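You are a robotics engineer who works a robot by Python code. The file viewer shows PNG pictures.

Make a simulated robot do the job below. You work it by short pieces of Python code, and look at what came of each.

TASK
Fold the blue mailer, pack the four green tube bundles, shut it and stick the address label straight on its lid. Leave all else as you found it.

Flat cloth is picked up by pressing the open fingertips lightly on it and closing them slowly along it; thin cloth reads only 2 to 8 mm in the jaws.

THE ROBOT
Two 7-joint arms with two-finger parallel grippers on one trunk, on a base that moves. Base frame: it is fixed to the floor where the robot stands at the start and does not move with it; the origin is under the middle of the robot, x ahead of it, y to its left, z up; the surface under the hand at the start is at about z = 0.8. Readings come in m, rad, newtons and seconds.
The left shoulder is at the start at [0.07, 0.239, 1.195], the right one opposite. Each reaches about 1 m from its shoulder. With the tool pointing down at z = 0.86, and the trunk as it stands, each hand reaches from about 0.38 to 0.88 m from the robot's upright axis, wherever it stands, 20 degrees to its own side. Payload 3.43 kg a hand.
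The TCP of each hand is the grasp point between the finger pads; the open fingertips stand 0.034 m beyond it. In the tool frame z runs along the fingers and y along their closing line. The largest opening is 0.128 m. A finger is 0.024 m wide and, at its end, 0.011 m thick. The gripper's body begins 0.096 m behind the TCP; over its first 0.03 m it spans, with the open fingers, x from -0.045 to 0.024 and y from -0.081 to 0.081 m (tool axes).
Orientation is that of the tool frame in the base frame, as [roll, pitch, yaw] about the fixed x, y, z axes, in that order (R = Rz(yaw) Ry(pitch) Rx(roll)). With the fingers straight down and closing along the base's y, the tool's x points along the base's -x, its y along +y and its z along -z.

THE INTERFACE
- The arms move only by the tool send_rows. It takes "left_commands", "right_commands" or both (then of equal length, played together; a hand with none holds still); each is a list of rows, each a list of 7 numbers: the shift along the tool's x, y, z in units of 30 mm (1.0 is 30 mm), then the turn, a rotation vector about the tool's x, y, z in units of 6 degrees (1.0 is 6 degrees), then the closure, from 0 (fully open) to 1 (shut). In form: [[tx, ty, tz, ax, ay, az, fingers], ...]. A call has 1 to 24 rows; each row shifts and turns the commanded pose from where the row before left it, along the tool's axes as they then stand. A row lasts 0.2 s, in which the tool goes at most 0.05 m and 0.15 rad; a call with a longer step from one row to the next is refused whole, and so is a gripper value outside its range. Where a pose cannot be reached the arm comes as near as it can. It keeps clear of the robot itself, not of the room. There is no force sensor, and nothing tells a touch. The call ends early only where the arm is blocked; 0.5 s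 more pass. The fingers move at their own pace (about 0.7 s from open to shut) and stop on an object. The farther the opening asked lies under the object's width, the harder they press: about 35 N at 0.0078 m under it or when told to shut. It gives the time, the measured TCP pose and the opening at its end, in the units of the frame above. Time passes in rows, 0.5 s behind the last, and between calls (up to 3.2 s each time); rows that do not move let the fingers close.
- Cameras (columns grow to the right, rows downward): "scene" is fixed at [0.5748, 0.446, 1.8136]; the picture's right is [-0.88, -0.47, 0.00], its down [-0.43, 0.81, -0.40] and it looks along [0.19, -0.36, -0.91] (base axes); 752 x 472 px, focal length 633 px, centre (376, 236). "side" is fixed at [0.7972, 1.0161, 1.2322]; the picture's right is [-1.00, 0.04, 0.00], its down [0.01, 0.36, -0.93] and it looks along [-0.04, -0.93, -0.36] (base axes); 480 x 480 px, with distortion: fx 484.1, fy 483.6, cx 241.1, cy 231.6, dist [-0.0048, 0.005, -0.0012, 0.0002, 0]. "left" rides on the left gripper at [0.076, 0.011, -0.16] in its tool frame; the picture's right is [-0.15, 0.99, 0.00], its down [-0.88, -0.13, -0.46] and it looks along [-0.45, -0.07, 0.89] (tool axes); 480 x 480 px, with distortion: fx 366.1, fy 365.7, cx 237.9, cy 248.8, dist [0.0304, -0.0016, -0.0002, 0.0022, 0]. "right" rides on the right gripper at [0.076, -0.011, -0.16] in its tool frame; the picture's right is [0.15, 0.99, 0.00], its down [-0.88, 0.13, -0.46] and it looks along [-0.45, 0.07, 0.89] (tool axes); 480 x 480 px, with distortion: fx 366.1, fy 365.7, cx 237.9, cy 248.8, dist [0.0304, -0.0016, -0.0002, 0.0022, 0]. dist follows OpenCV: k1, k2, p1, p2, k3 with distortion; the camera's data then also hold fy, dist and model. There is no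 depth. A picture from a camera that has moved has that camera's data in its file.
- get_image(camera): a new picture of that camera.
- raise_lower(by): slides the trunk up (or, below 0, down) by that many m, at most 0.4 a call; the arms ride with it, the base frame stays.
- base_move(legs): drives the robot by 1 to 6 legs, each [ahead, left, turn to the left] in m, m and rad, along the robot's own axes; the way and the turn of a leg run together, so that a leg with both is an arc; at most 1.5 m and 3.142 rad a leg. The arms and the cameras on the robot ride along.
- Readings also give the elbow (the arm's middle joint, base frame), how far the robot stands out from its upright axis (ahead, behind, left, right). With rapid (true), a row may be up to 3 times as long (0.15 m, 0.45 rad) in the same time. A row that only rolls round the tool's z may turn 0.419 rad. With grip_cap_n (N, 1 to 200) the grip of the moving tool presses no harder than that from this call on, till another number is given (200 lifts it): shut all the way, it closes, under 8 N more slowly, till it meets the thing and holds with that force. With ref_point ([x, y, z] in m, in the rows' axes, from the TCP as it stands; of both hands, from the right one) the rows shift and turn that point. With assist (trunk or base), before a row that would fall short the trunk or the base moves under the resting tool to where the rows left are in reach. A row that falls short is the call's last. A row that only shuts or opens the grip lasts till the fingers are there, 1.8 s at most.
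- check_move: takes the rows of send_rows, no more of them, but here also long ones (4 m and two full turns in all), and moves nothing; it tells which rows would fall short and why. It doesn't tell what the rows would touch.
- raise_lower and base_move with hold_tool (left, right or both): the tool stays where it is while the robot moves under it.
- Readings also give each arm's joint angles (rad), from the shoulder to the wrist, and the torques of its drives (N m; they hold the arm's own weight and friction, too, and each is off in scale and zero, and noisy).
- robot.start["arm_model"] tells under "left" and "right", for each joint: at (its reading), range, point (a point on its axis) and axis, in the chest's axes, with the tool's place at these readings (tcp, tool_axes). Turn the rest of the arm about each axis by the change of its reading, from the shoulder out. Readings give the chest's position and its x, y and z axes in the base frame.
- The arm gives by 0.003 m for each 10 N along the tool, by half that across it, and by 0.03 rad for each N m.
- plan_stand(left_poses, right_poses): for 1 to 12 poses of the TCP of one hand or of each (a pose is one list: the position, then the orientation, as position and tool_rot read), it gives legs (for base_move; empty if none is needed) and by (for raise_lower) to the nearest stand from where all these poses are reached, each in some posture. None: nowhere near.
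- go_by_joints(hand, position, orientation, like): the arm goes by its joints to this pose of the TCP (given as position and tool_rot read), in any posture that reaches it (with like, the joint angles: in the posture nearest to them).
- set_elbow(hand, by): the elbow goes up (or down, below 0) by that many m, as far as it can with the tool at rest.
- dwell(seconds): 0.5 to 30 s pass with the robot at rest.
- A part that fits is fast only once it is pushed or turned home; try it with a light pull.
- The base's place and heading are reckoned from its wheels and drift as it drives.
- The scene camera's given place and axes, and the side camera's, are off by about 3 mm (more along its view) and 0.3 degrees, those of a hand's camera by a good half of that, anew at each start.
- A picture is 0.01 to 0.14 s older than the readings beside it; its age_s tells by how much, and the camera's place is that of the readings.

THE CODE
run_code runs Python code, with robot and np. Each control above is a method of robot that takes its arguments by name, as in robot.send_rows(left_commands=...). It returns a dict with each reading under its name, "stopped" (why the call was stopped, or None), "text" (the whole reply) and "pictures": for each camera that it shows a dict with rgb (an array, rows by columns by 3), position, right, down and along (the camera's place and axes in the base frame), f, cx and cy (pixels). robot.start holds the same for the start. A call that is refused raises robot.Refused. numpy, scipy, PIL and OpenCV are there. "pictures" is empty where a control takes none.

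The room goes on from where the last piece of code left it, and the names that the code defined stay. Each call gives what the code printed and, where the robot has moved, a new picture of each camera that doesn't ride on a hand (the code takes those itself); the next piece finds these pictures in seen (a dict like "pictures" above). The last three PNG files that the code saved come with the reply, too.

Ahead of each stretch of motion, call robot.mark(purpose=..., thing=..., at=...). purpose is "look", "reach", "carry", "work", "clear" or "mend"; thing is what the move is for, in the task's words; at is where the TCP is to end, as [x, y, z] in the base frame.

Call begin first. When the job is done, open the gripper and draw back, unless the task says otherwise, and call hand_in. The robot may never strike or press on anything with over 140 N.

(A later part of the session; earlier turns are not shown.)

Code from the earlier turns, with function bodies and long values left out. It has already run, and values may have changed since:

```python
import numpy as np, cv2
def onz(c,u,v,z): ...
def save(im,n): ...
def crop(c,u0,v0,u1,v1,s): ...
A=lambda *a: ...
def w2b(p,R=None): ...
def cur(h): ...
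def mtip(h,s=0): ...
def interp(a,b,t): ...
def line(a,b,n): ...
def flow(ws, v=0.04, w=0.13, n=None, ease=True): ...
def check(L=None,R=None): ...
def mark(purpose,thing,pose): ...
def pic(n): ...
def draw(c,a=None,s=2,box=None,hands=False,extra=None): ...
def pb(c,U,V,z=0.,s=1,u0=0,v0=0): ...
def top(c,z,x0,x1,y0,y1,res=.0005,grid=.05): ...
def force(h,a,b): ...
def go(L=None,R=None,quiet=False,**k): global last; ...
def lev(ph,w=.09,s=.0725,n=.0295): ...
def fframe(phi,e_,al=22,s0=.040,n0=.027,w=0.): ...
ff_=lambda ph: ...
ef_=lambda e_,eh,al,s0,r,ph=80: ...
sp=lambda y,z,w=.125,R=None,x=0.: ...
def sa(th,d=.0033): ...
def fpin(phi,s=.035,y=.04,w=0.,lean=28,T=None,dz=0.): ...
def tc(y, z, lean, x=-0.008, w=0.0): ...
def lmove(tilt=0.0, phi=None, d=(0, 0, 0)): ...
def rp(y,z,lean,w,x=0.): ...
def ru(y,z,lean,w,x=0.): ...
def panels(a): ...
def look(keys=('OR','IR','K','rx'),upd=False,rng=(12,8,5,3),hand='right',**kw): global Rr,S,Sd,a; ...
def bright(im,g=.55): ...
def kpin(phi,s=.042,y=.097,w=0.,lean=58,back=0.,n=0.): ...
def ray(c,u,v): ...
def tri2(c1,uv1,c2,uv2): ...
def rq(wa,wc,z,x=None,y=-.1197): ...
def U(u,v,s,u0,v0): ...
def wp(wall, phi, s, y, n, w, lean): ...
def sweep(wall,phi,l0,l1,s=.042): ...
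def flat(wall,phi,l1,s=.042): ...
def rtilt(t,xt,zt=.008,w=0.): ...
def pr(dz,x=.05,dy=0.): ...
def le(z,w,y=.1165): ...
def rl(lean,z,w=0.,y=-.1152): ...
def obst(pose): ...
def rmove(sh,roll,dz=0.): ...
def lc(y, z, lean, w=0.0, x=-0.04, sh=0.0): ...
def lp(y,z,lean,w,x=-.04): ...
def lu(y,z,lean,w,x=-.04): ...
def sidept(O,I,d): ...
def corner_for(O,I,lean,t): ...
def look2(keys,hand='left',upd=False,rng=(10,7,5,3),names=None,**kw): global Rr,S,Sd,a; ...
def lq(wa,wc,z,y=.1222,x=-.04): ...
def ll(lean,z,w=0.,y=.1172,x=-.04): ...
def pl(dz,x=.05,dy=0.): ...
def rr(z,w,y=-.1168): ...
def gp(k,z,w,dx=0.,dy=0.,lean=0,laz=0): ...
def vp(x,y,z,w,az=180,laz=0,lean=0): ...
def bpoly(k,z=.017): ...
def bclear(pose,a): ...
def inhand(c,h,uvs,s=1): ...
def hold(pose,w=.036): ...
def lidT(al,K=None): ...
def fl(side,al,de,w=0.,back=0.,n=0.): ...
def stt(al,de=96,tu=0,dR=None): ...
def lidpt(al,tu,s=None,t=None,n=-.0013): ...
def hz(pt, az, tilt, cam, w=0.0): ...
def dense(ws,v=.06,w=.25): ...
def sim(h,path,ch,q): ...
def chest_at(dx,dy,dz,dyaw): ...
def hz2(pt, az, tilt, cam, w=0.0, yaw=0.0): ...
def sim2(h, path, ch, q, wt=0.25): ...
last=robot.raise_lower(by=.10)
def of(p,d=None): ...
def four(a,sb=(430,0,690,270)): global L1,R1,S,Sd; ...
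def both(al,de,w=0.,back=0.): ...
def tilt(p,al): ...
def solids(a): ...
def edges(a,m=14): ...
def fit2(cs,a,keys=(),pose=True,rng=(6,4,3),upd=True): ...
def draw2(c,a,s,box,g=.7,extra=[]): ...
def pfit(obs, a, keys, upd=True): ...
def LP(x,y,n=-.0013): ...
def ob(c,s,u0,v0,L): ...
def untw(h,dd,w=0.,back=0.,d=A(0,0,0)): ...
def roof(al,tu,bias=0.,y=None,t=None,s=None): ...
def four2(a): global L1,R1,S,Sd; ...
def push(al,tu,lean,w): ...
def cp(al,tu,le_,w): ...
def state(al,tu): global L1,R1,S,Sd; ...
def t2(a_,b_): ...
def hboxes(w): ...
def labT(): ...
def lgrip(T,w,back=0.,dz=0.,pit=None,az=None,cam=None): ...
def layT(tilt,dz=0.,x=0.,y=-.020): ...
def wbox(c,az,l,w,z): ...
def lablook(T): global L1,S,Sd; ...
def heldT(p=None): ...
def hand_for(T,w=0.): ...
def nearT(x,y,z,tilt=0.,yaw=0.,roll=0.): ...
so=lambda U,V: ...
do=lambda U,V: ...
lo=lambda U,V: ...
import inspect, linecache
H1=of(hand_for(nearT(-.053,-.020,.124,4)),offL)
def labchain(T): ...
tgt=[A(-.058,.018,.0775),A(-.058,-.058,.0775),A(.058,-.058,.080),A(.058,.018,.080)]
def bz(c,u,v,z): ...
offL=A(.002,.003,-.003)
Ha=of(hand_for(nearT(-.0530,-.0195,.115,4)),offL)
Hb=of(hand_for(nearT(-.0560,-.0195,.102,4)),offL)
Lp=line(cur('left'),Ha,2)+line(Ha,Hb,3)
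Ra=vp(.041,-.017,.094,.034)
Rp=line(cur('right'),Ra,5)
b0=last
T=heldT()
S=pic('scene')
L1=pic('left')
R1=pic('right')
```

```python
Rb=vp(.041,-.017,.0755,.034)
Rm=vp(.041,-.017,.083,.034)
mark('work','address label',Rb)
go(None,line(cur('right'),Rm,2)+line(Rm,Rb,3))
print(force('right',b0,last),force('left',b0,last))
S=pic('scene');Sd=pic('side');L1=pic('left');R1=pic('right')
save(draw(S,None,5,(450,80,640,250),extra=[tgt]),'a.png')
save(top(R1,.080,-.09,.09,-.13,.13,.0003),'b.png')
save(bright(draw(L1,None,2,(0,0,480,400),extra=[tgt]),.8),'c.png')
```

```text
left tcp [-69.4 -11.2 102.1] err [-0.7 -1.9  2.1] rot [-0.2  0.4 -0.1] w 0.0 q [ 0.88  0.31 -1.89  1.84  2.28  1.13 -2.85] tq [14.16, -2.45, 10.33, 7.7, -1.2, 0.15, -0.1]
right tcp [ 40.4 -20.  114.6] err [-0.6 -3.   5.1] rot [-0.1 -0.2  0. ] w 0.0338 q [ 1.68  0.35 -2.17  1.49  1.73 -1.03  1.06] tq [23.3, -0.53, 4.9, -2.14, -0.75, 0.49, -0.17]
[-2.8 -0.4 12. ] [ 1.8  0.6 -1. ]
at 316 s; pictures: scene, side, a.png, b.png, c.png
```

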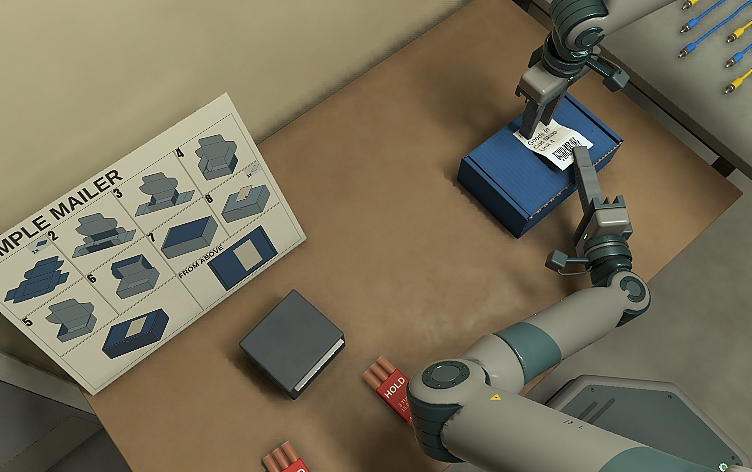

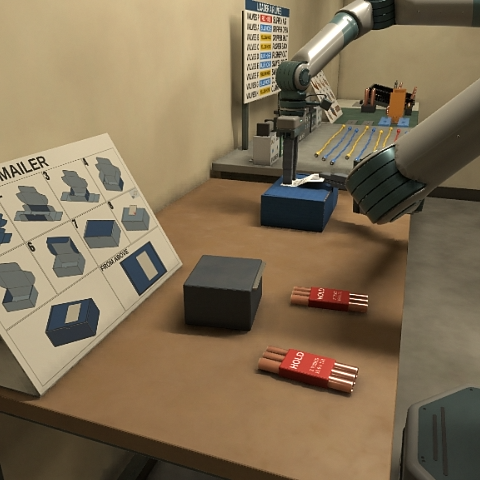

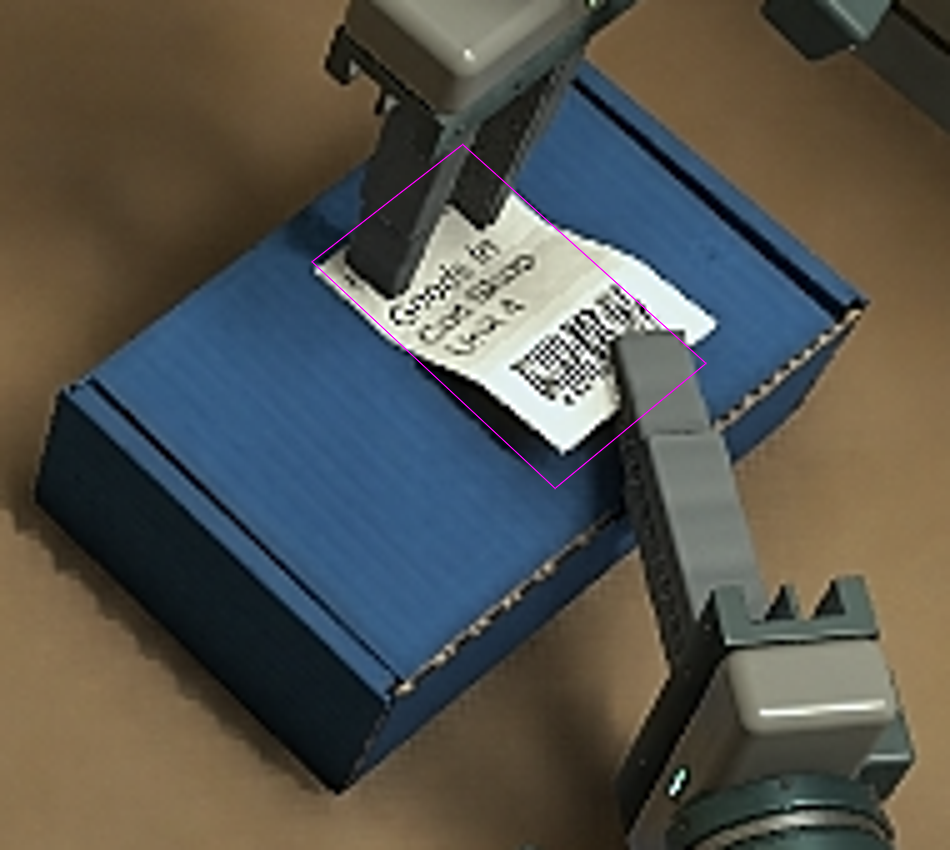

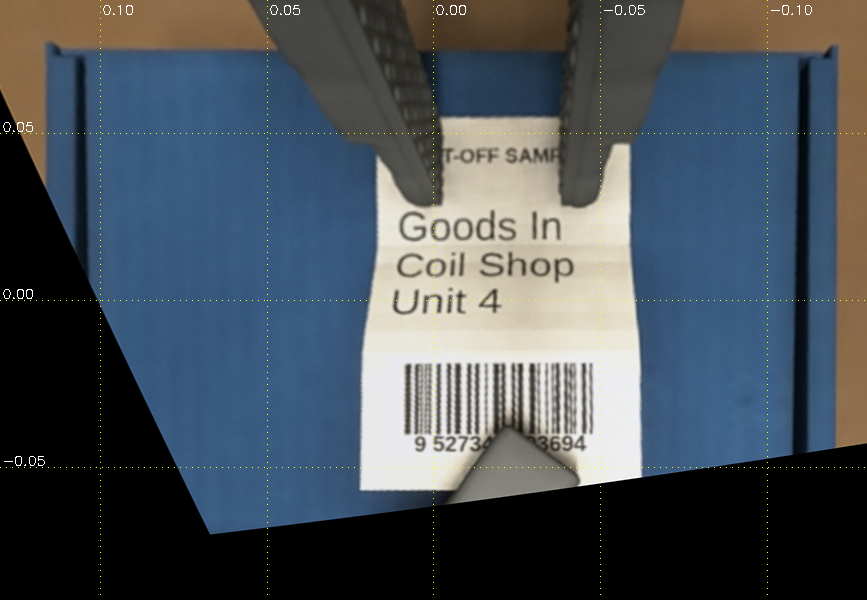

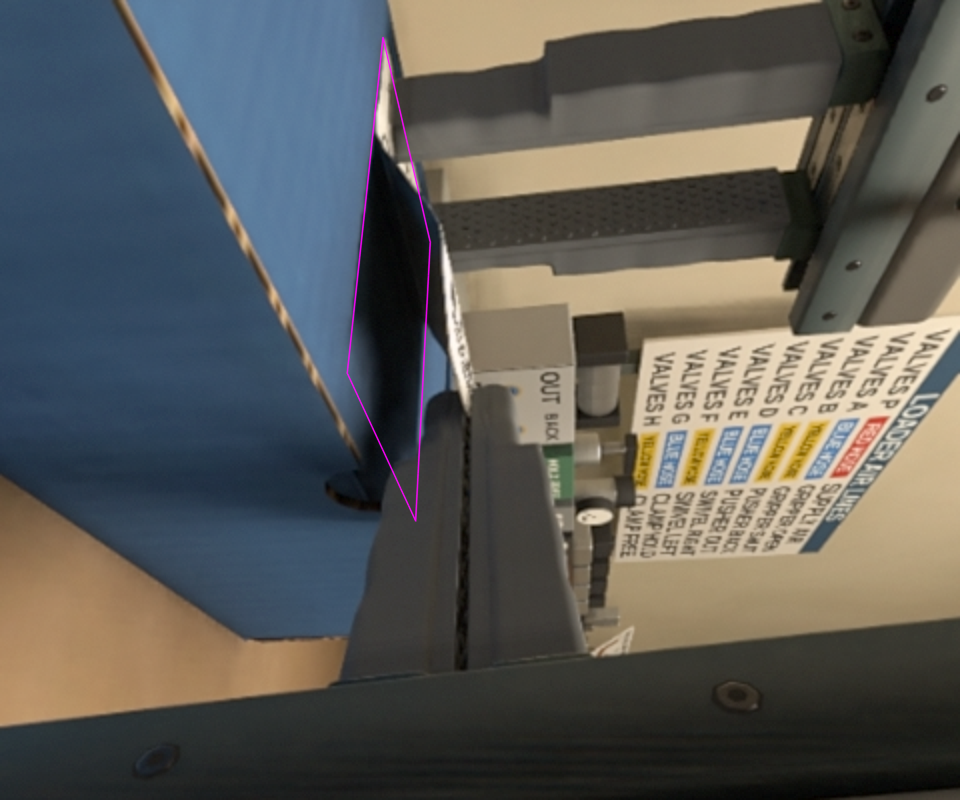

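```python
c0=cur('left');ax=c0[1][:,2]
P1=(c0[0]+A(0,0,.003),c0[1],.012)
P2=(P1[0]-ax*.03,c0[1],.012)
P3=(P1[0]-ax*.075+A(0,0,.01),c0[1],.014)
P4=(P1[0]-ax*.13+A(0,.02,.06),c0[1],.07)
P5=(P1[0]-ax*.15+A(0,.06,.11),c0[1],.128)
Lp=[P1,P1]+flow([P1,P2,P3,P4,P5],.025,.1)
for p in Lp: print((p[0]+p[1][:,2]*.034).round(3),round(p[2],3))
print(check(Lp,None))
```

```text
[-0.041 -0.029  0.101] 0.012
[-0.041 -0.029  0.101] 0.012
[-0.053 -0.021  0.102] 0.012
[-0.072 -0.007  0.104] 0.012
[-0.091  0.006  0.11 ] 0.013
[-0.107  0.02   0.119] 0.02
[-0.121  0.034  0.132] 0.035
[-0.134  0.048  0.147] 0.05
[-0.144  0.063  0.164] 0.065
[-0.151  0.078  0.179] 0.083
[-0.157  0.094  0.195] 0.101
[-0.161  0.111  0.212] 0.12
[-0.162  0.119  0.22 ] 0.128
every row is in reach
every row is in reach
at 316 s; pictures: scene, side
```

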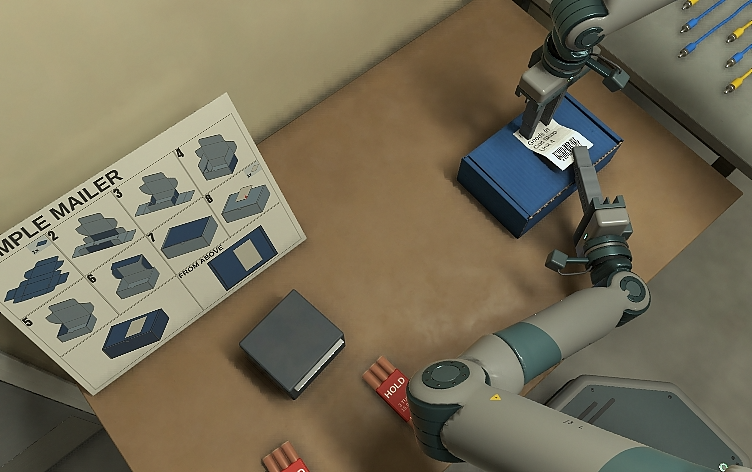

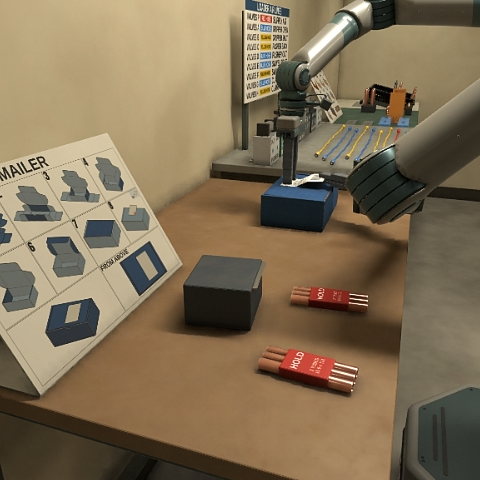

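```python
mark('clear','address label',P5)
go(Lp,None)
print(force('right',b0,last))
S=pic('scene');Sd=pic('side');L1=pic('left');R1=pic('right')
save(draw(S,None,5,(450,80,640,250),extra=[tgt]),'a.png')
save(top(R1,.080,-.09,.09,-.13,.13,.0003),'b.png')
save(bright(crop(Sd,250,160,350,240,8),.8),'c.png')
```

```text
left tcp [-192.6  137.6  222.8] err [-2.7 -1.2  1.3] rot [-0.3  0.1 -0.3] w 0.1279 q [ 1.03  0.64 -2.14  2.52  2.2   1.44 -3.02] tq [10.99, 1.35, 7.77, 7.94, -1.04, 0.25, -0.11]
right tcp [ 40.6 -19.9 114.5] err [-0.4 -2.9  5. ] rot [-0.1 -0.3  0. ] w 0.0341 q [ 1.68  0.35 -2.17  1.48  1.73 -1.03  1.05] tq [23.19, -1.53, 5.23, -1.13, -0.57, 0.66, 0.02]
[-2.  -1.5 11.9]
at 320 s; pictures: scene, side, a.png, b.png, c.png
```

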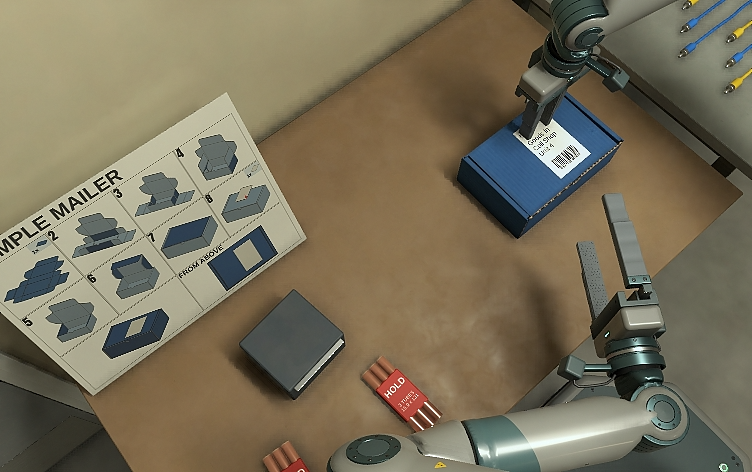

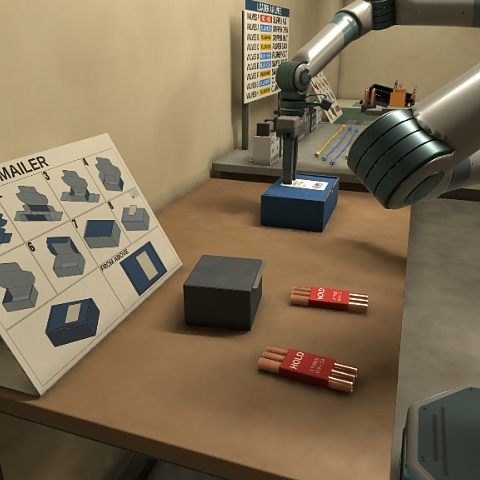

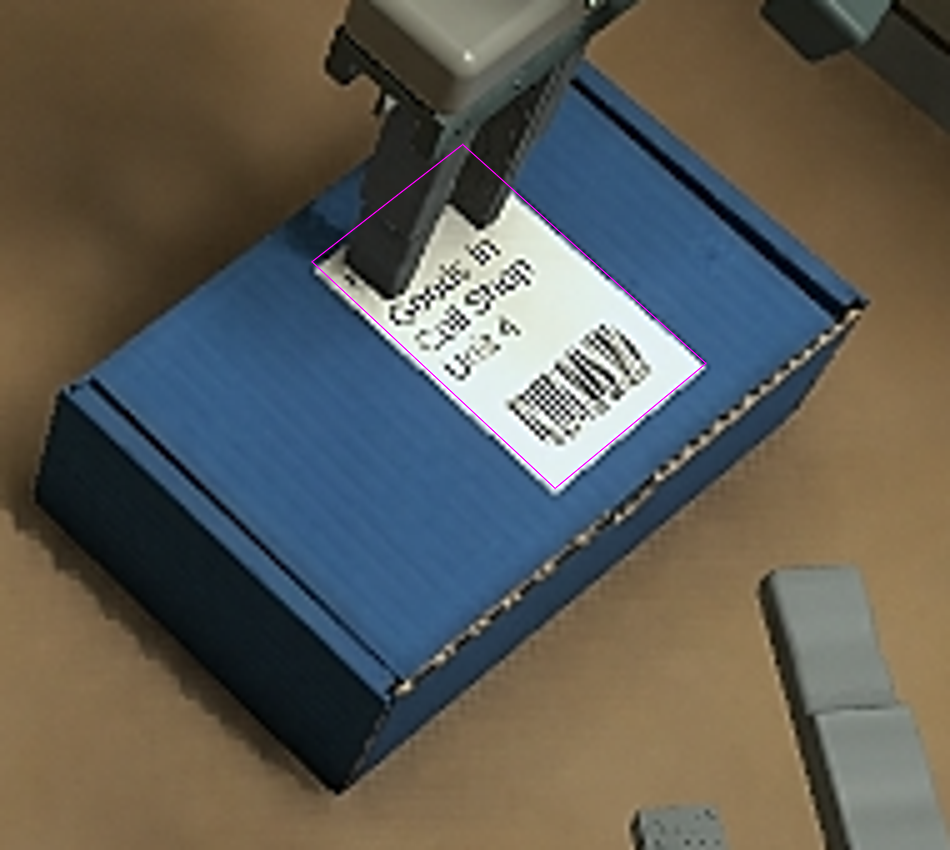

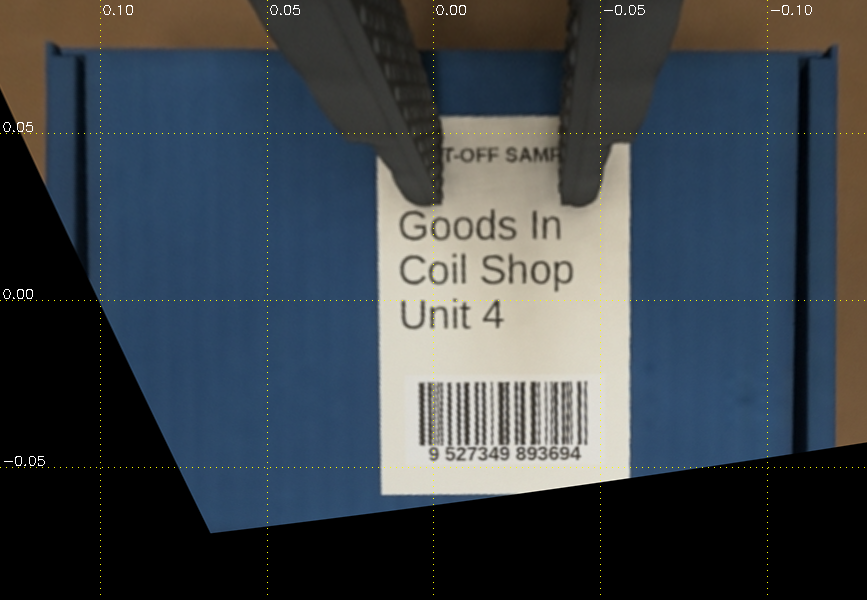

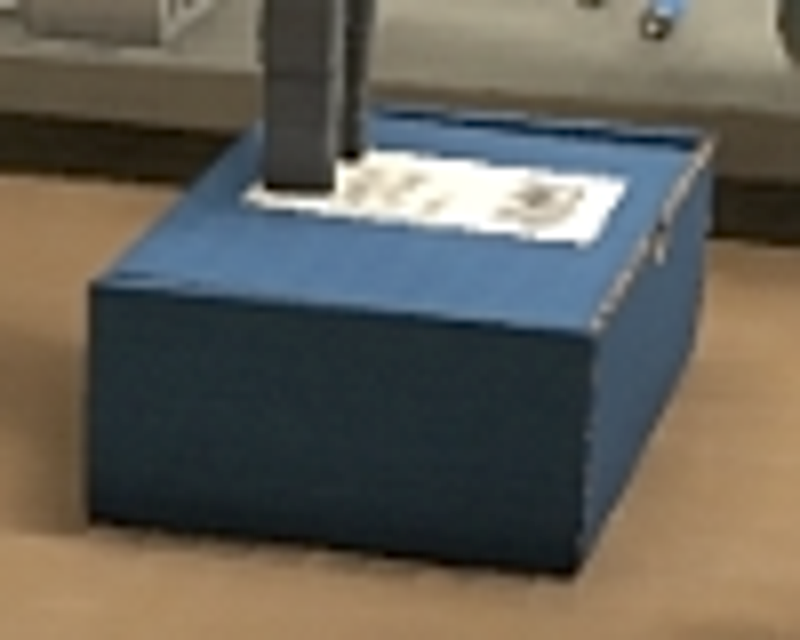

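```python
def dab(x0,x1,z1,w=.034):
    up=vp(x0-.002,-.017,.088,w);over=vp(x1+.002,-.017,.088,w);near=vp(x1,-.017,.081,w);dn=vp(x1,-.017,z1,w)
    return [up,interp(up,over,.6),over,near,interp(near,dn,.6),dn,dn]
Rp=dab(.041,.008,.0742)+dab(.008,-.014,.0730)
check(None,Rp)
mark('work','address label',Rp[-1])
go(None,Rp)
print(force('right',b0,last),mtip('right',0) if False else '')
R1=pic('right');S=pic('scene')
save(draw(S,None,5,(450,80,640,250),extra=[tgt]),'a.png')
save(top(R1,.079,-.09,.09,-.13,.13,.0003),'b.png')
```

```text
every row is in reach
left tcp [-193.   137.2  221.9] err [-3.1 -1.6  0.4] rot [-0.3  0.1 -0.3] w 0.1279 q [ 1.03  0.63 -2.14  2.52  2.2   1.44 -3.02] tq [11.63, 1.99, 7.89, 7.44, -0.86, 0.19, 0.03]
right tcp [-14.3 -21.1 113.4] err [-0.3 -4.1  6.4] rot [-0.1 -0.3 -0.1] w 0.0339 q [ 1.71  0.39 -2.2   1.7   1.63 -0.99  1.23] tq [21.16, -1.79, 4.97, -0.54, -0.34, 0.48, -0.1]
[-0.4 -1.9 14.9]
at 323 s; pictures: scene, side, a.png, b.png
```

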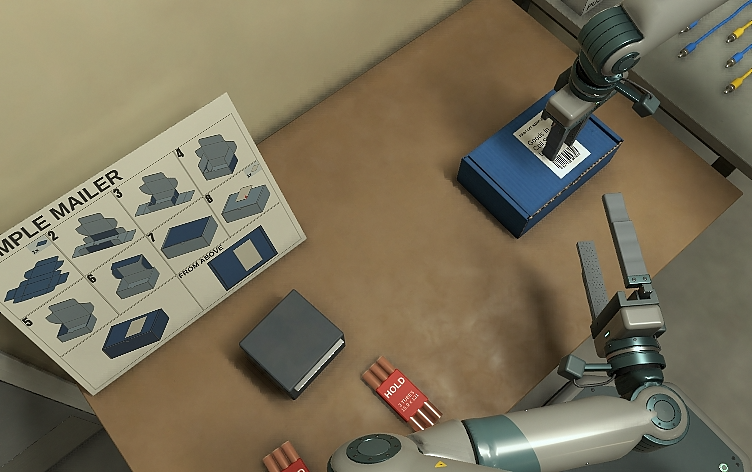

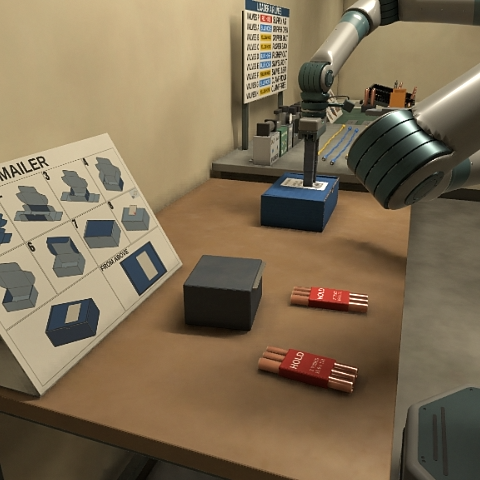

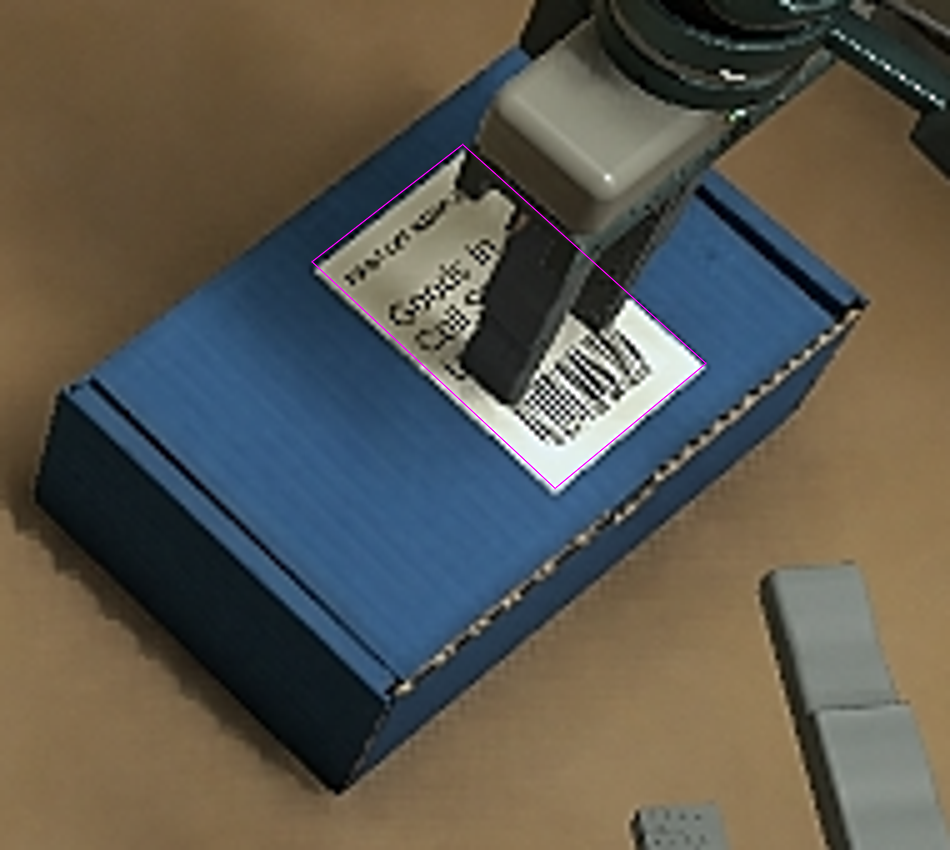

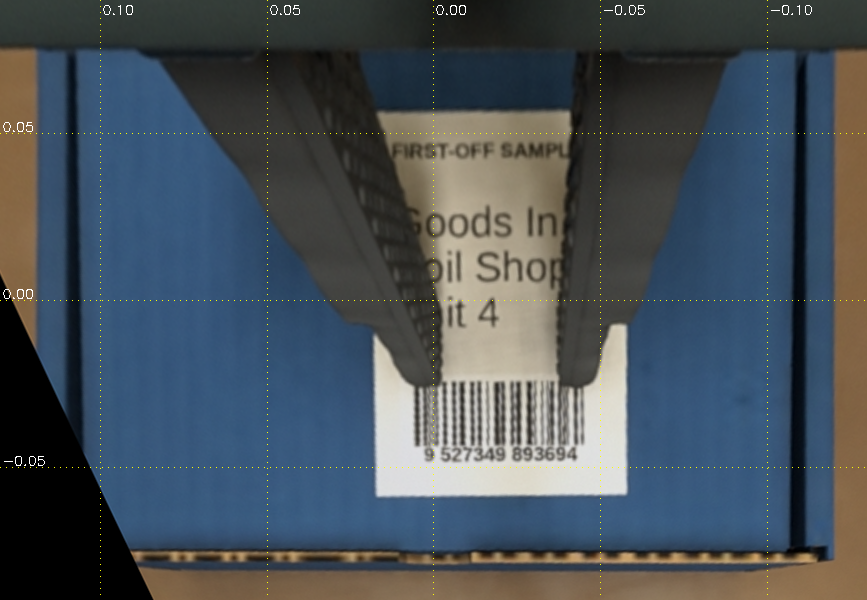

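```python
Rp=dab(-.014,-.043,.0722)
Rend=vp(-.06,-.17,.25,.128)
Rq=flow([Rp[-1],vp(-.043,-.017,.095,.034),vp(-.045,-.03,.15,.05),Rend],.035,.1)
check(None,Rp+Rq)
mark('work','address label',Rp[-1])
go(None,Rp)
print(force('right',b0,last))
mark('clear','address label',Rend)
go(None,Rq)
R1=pic('right');S=pic('scene');Sd=pic('side')
save(crop(S,450,80,640,250,5),'a.png')
save(bright(R1['rgb'],.8),'b.png')
save(bright(crop(Sd,250,160,350,240,8),.8),'c.png')
```

```text
every row is in reach
left tcp [-193.2  137.4  222.1] err [-3.4 -1.5  0.6] rot [-0.3  0.1 -0.3] w 0.1279 q [ 1.02  0.63 -2.14  2.51  2.2   1.44 -3.01] tq [11.54, 1.95, 7.8, 7.25, -0.87, 0.2, -0.06]
right tcp [-42.1 -20.7 112.6] err [ 0.9 -3.7  6.4] rot [-0.3 -0.3 -0.2] w 0.0339 q [ 1.7   0.43 -2.17  1.79  1.56 -1.01  1.33] tq [20.92, -1.78, 4.39, -0.01, -0.32, 0.47, -0.03]
[ 0.4 -2.  15.8]
left tcp [-190.9  135.7  222. ] err [-1.  -3.2  0.5] rot [-0.2  0.2 -0.3] w 0.1279 q [ 1.03  0.63 -2.14  2.52  2.2   1.44 -3.02] tq [11.39, 1.24, 7.78, 8.41, -1.07, 0.33, -0.12]
right tcp [ -59.3 -172.3  284. ] err [ 0.7 -2.3  0. ] rot [-0.  -0.2 -0.1] w 0.1278 q [ 2.02  0.83 -2.11  1.97  1.77 -1.28  1.02] tq [23.45, -5.54, 8.17, -0.98, -0.44, -0.22, -0.02]
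at 327 s; pictures: scene, side, a.png, b.png, c.png
```

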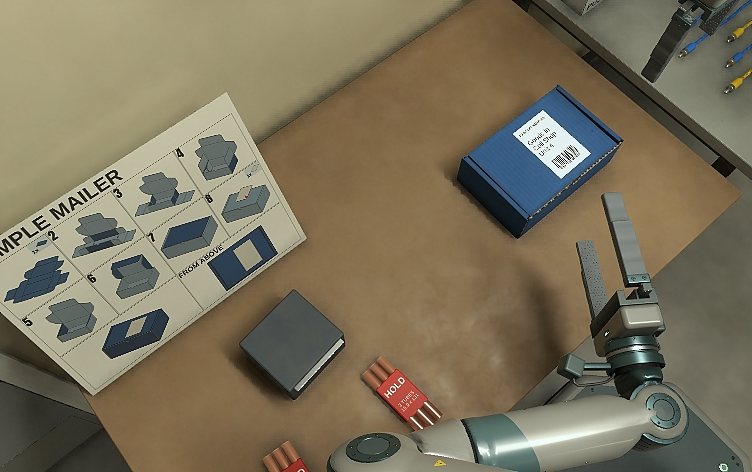

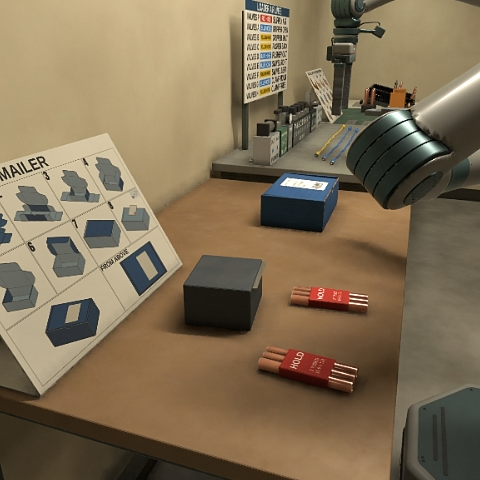

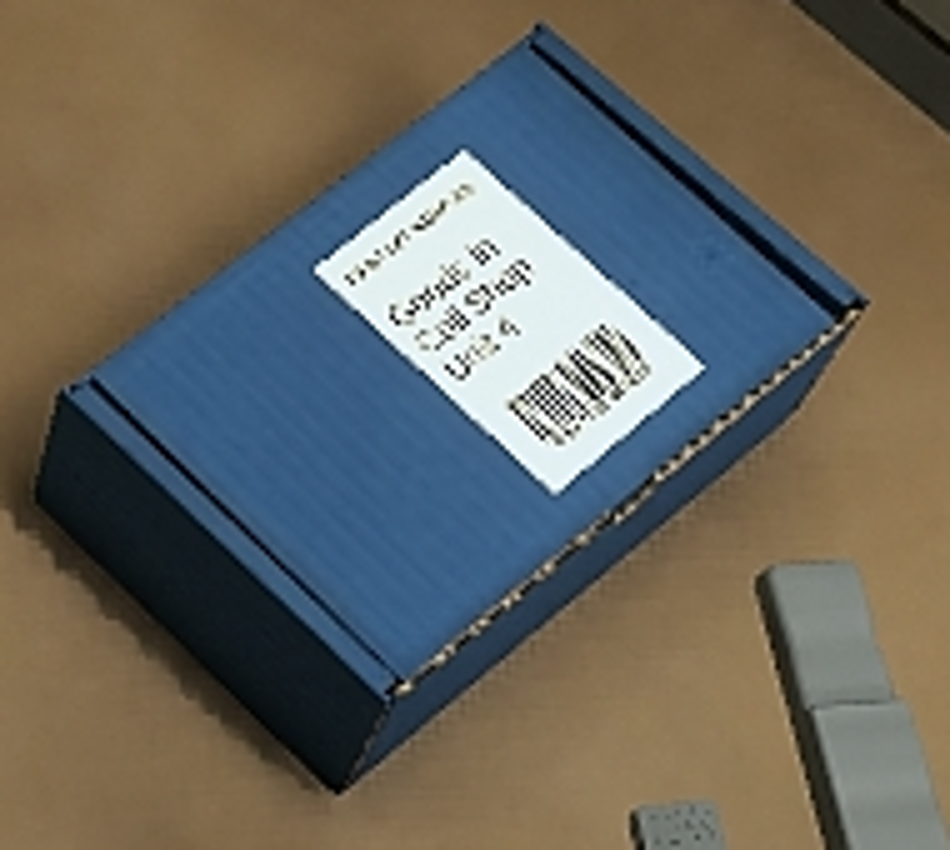

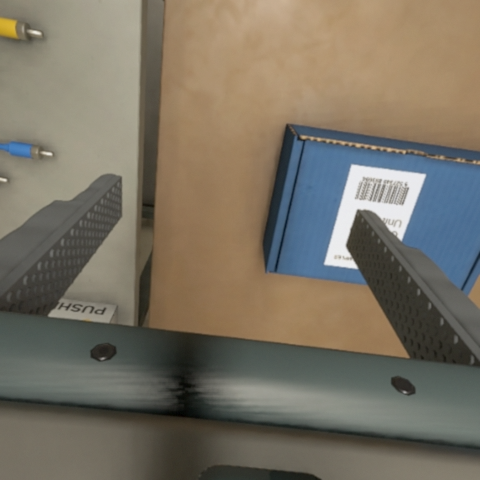

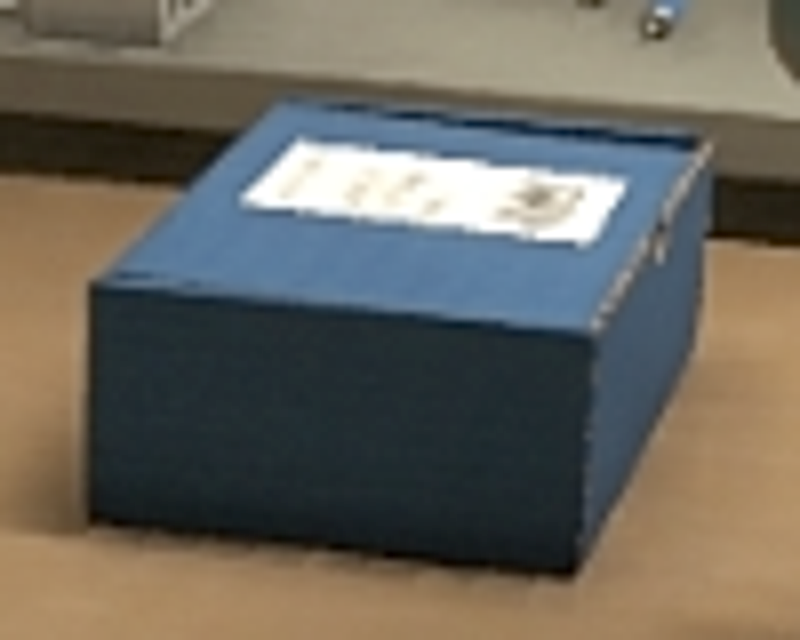

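```python
import cv2
S=pic('scene');Sd=pic('side');R1=pic('right')
tp=top(S,.079,-.10,.10,-.14,.14,.0003);save(tp,'a.png')
# label outline from the scene picture
im=S['rgb'].astype(float);big=cv2.resize(im[100:190,500:605],None,fx=8,fy=8,interpolation=cv2.INTER_CUBIC)
m=((big[...,0]>150)&(big[...,2]>170)).astype(np.uint8)
cs,_=cv2.findContours(m,cv2.RETR_EXTERNAL,cv2.CHAIN_APPROX_NONE);c=max(cs,key=cv2.contourArea)[:,0]
pts=np.array([pb(S,500+(u+.5)/8-.5,100+(v+.5)/8-.5,.079)[:2] for u,v in c[::3]])
print(cv2.minAreaRect((pts*1000).astype(np.float32)))
s0=robot.start['pictures']
save(np.vstack([s0['scene']['rgb'],S['rgb']]),'b.png')
save(np.hstack([s0['side']['rgb'],Sd['rgb']]),'c.png')
```

```text
((-0.4576148986816406, -18.415393829345703), (77.31928253173828, 117.50328063964844), 89.39999389648438)
at 327 s; pictures: a.png, b.png, c.png
```

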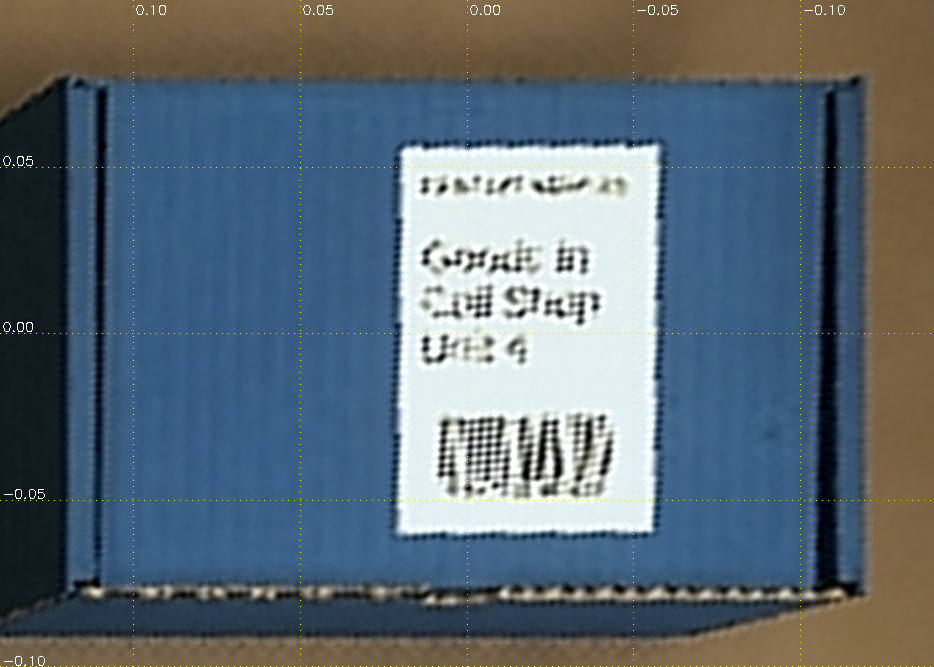

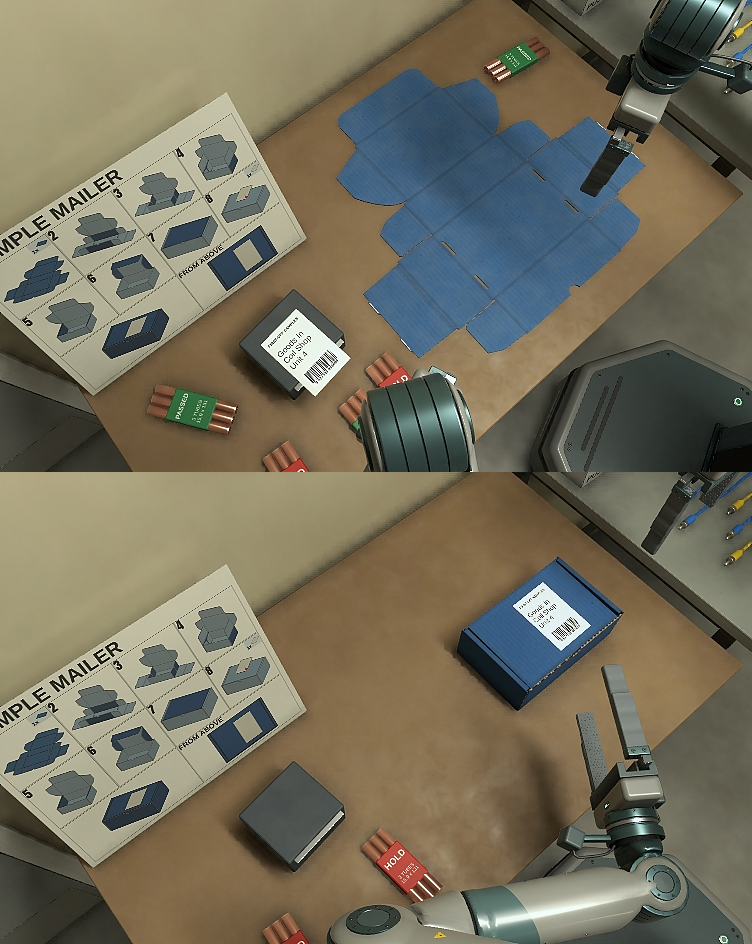

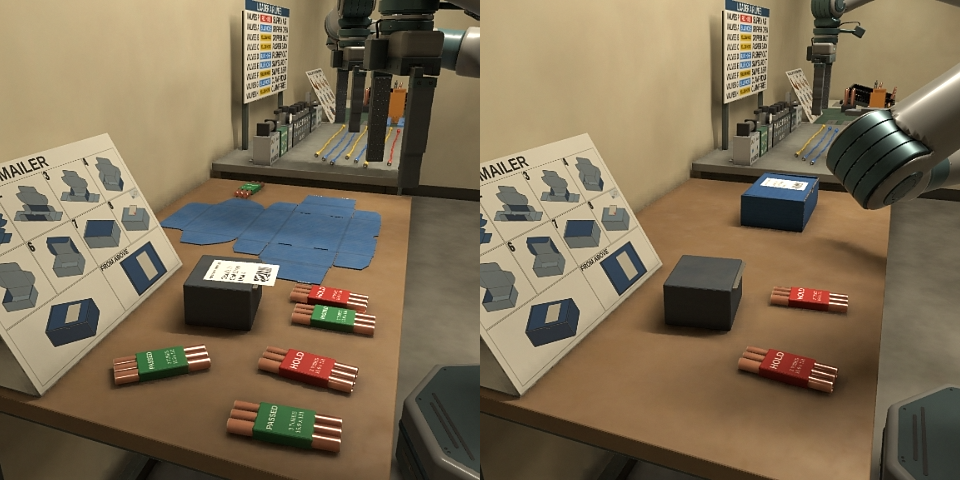

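Request:
hand_in()

```text
Handed in.
```

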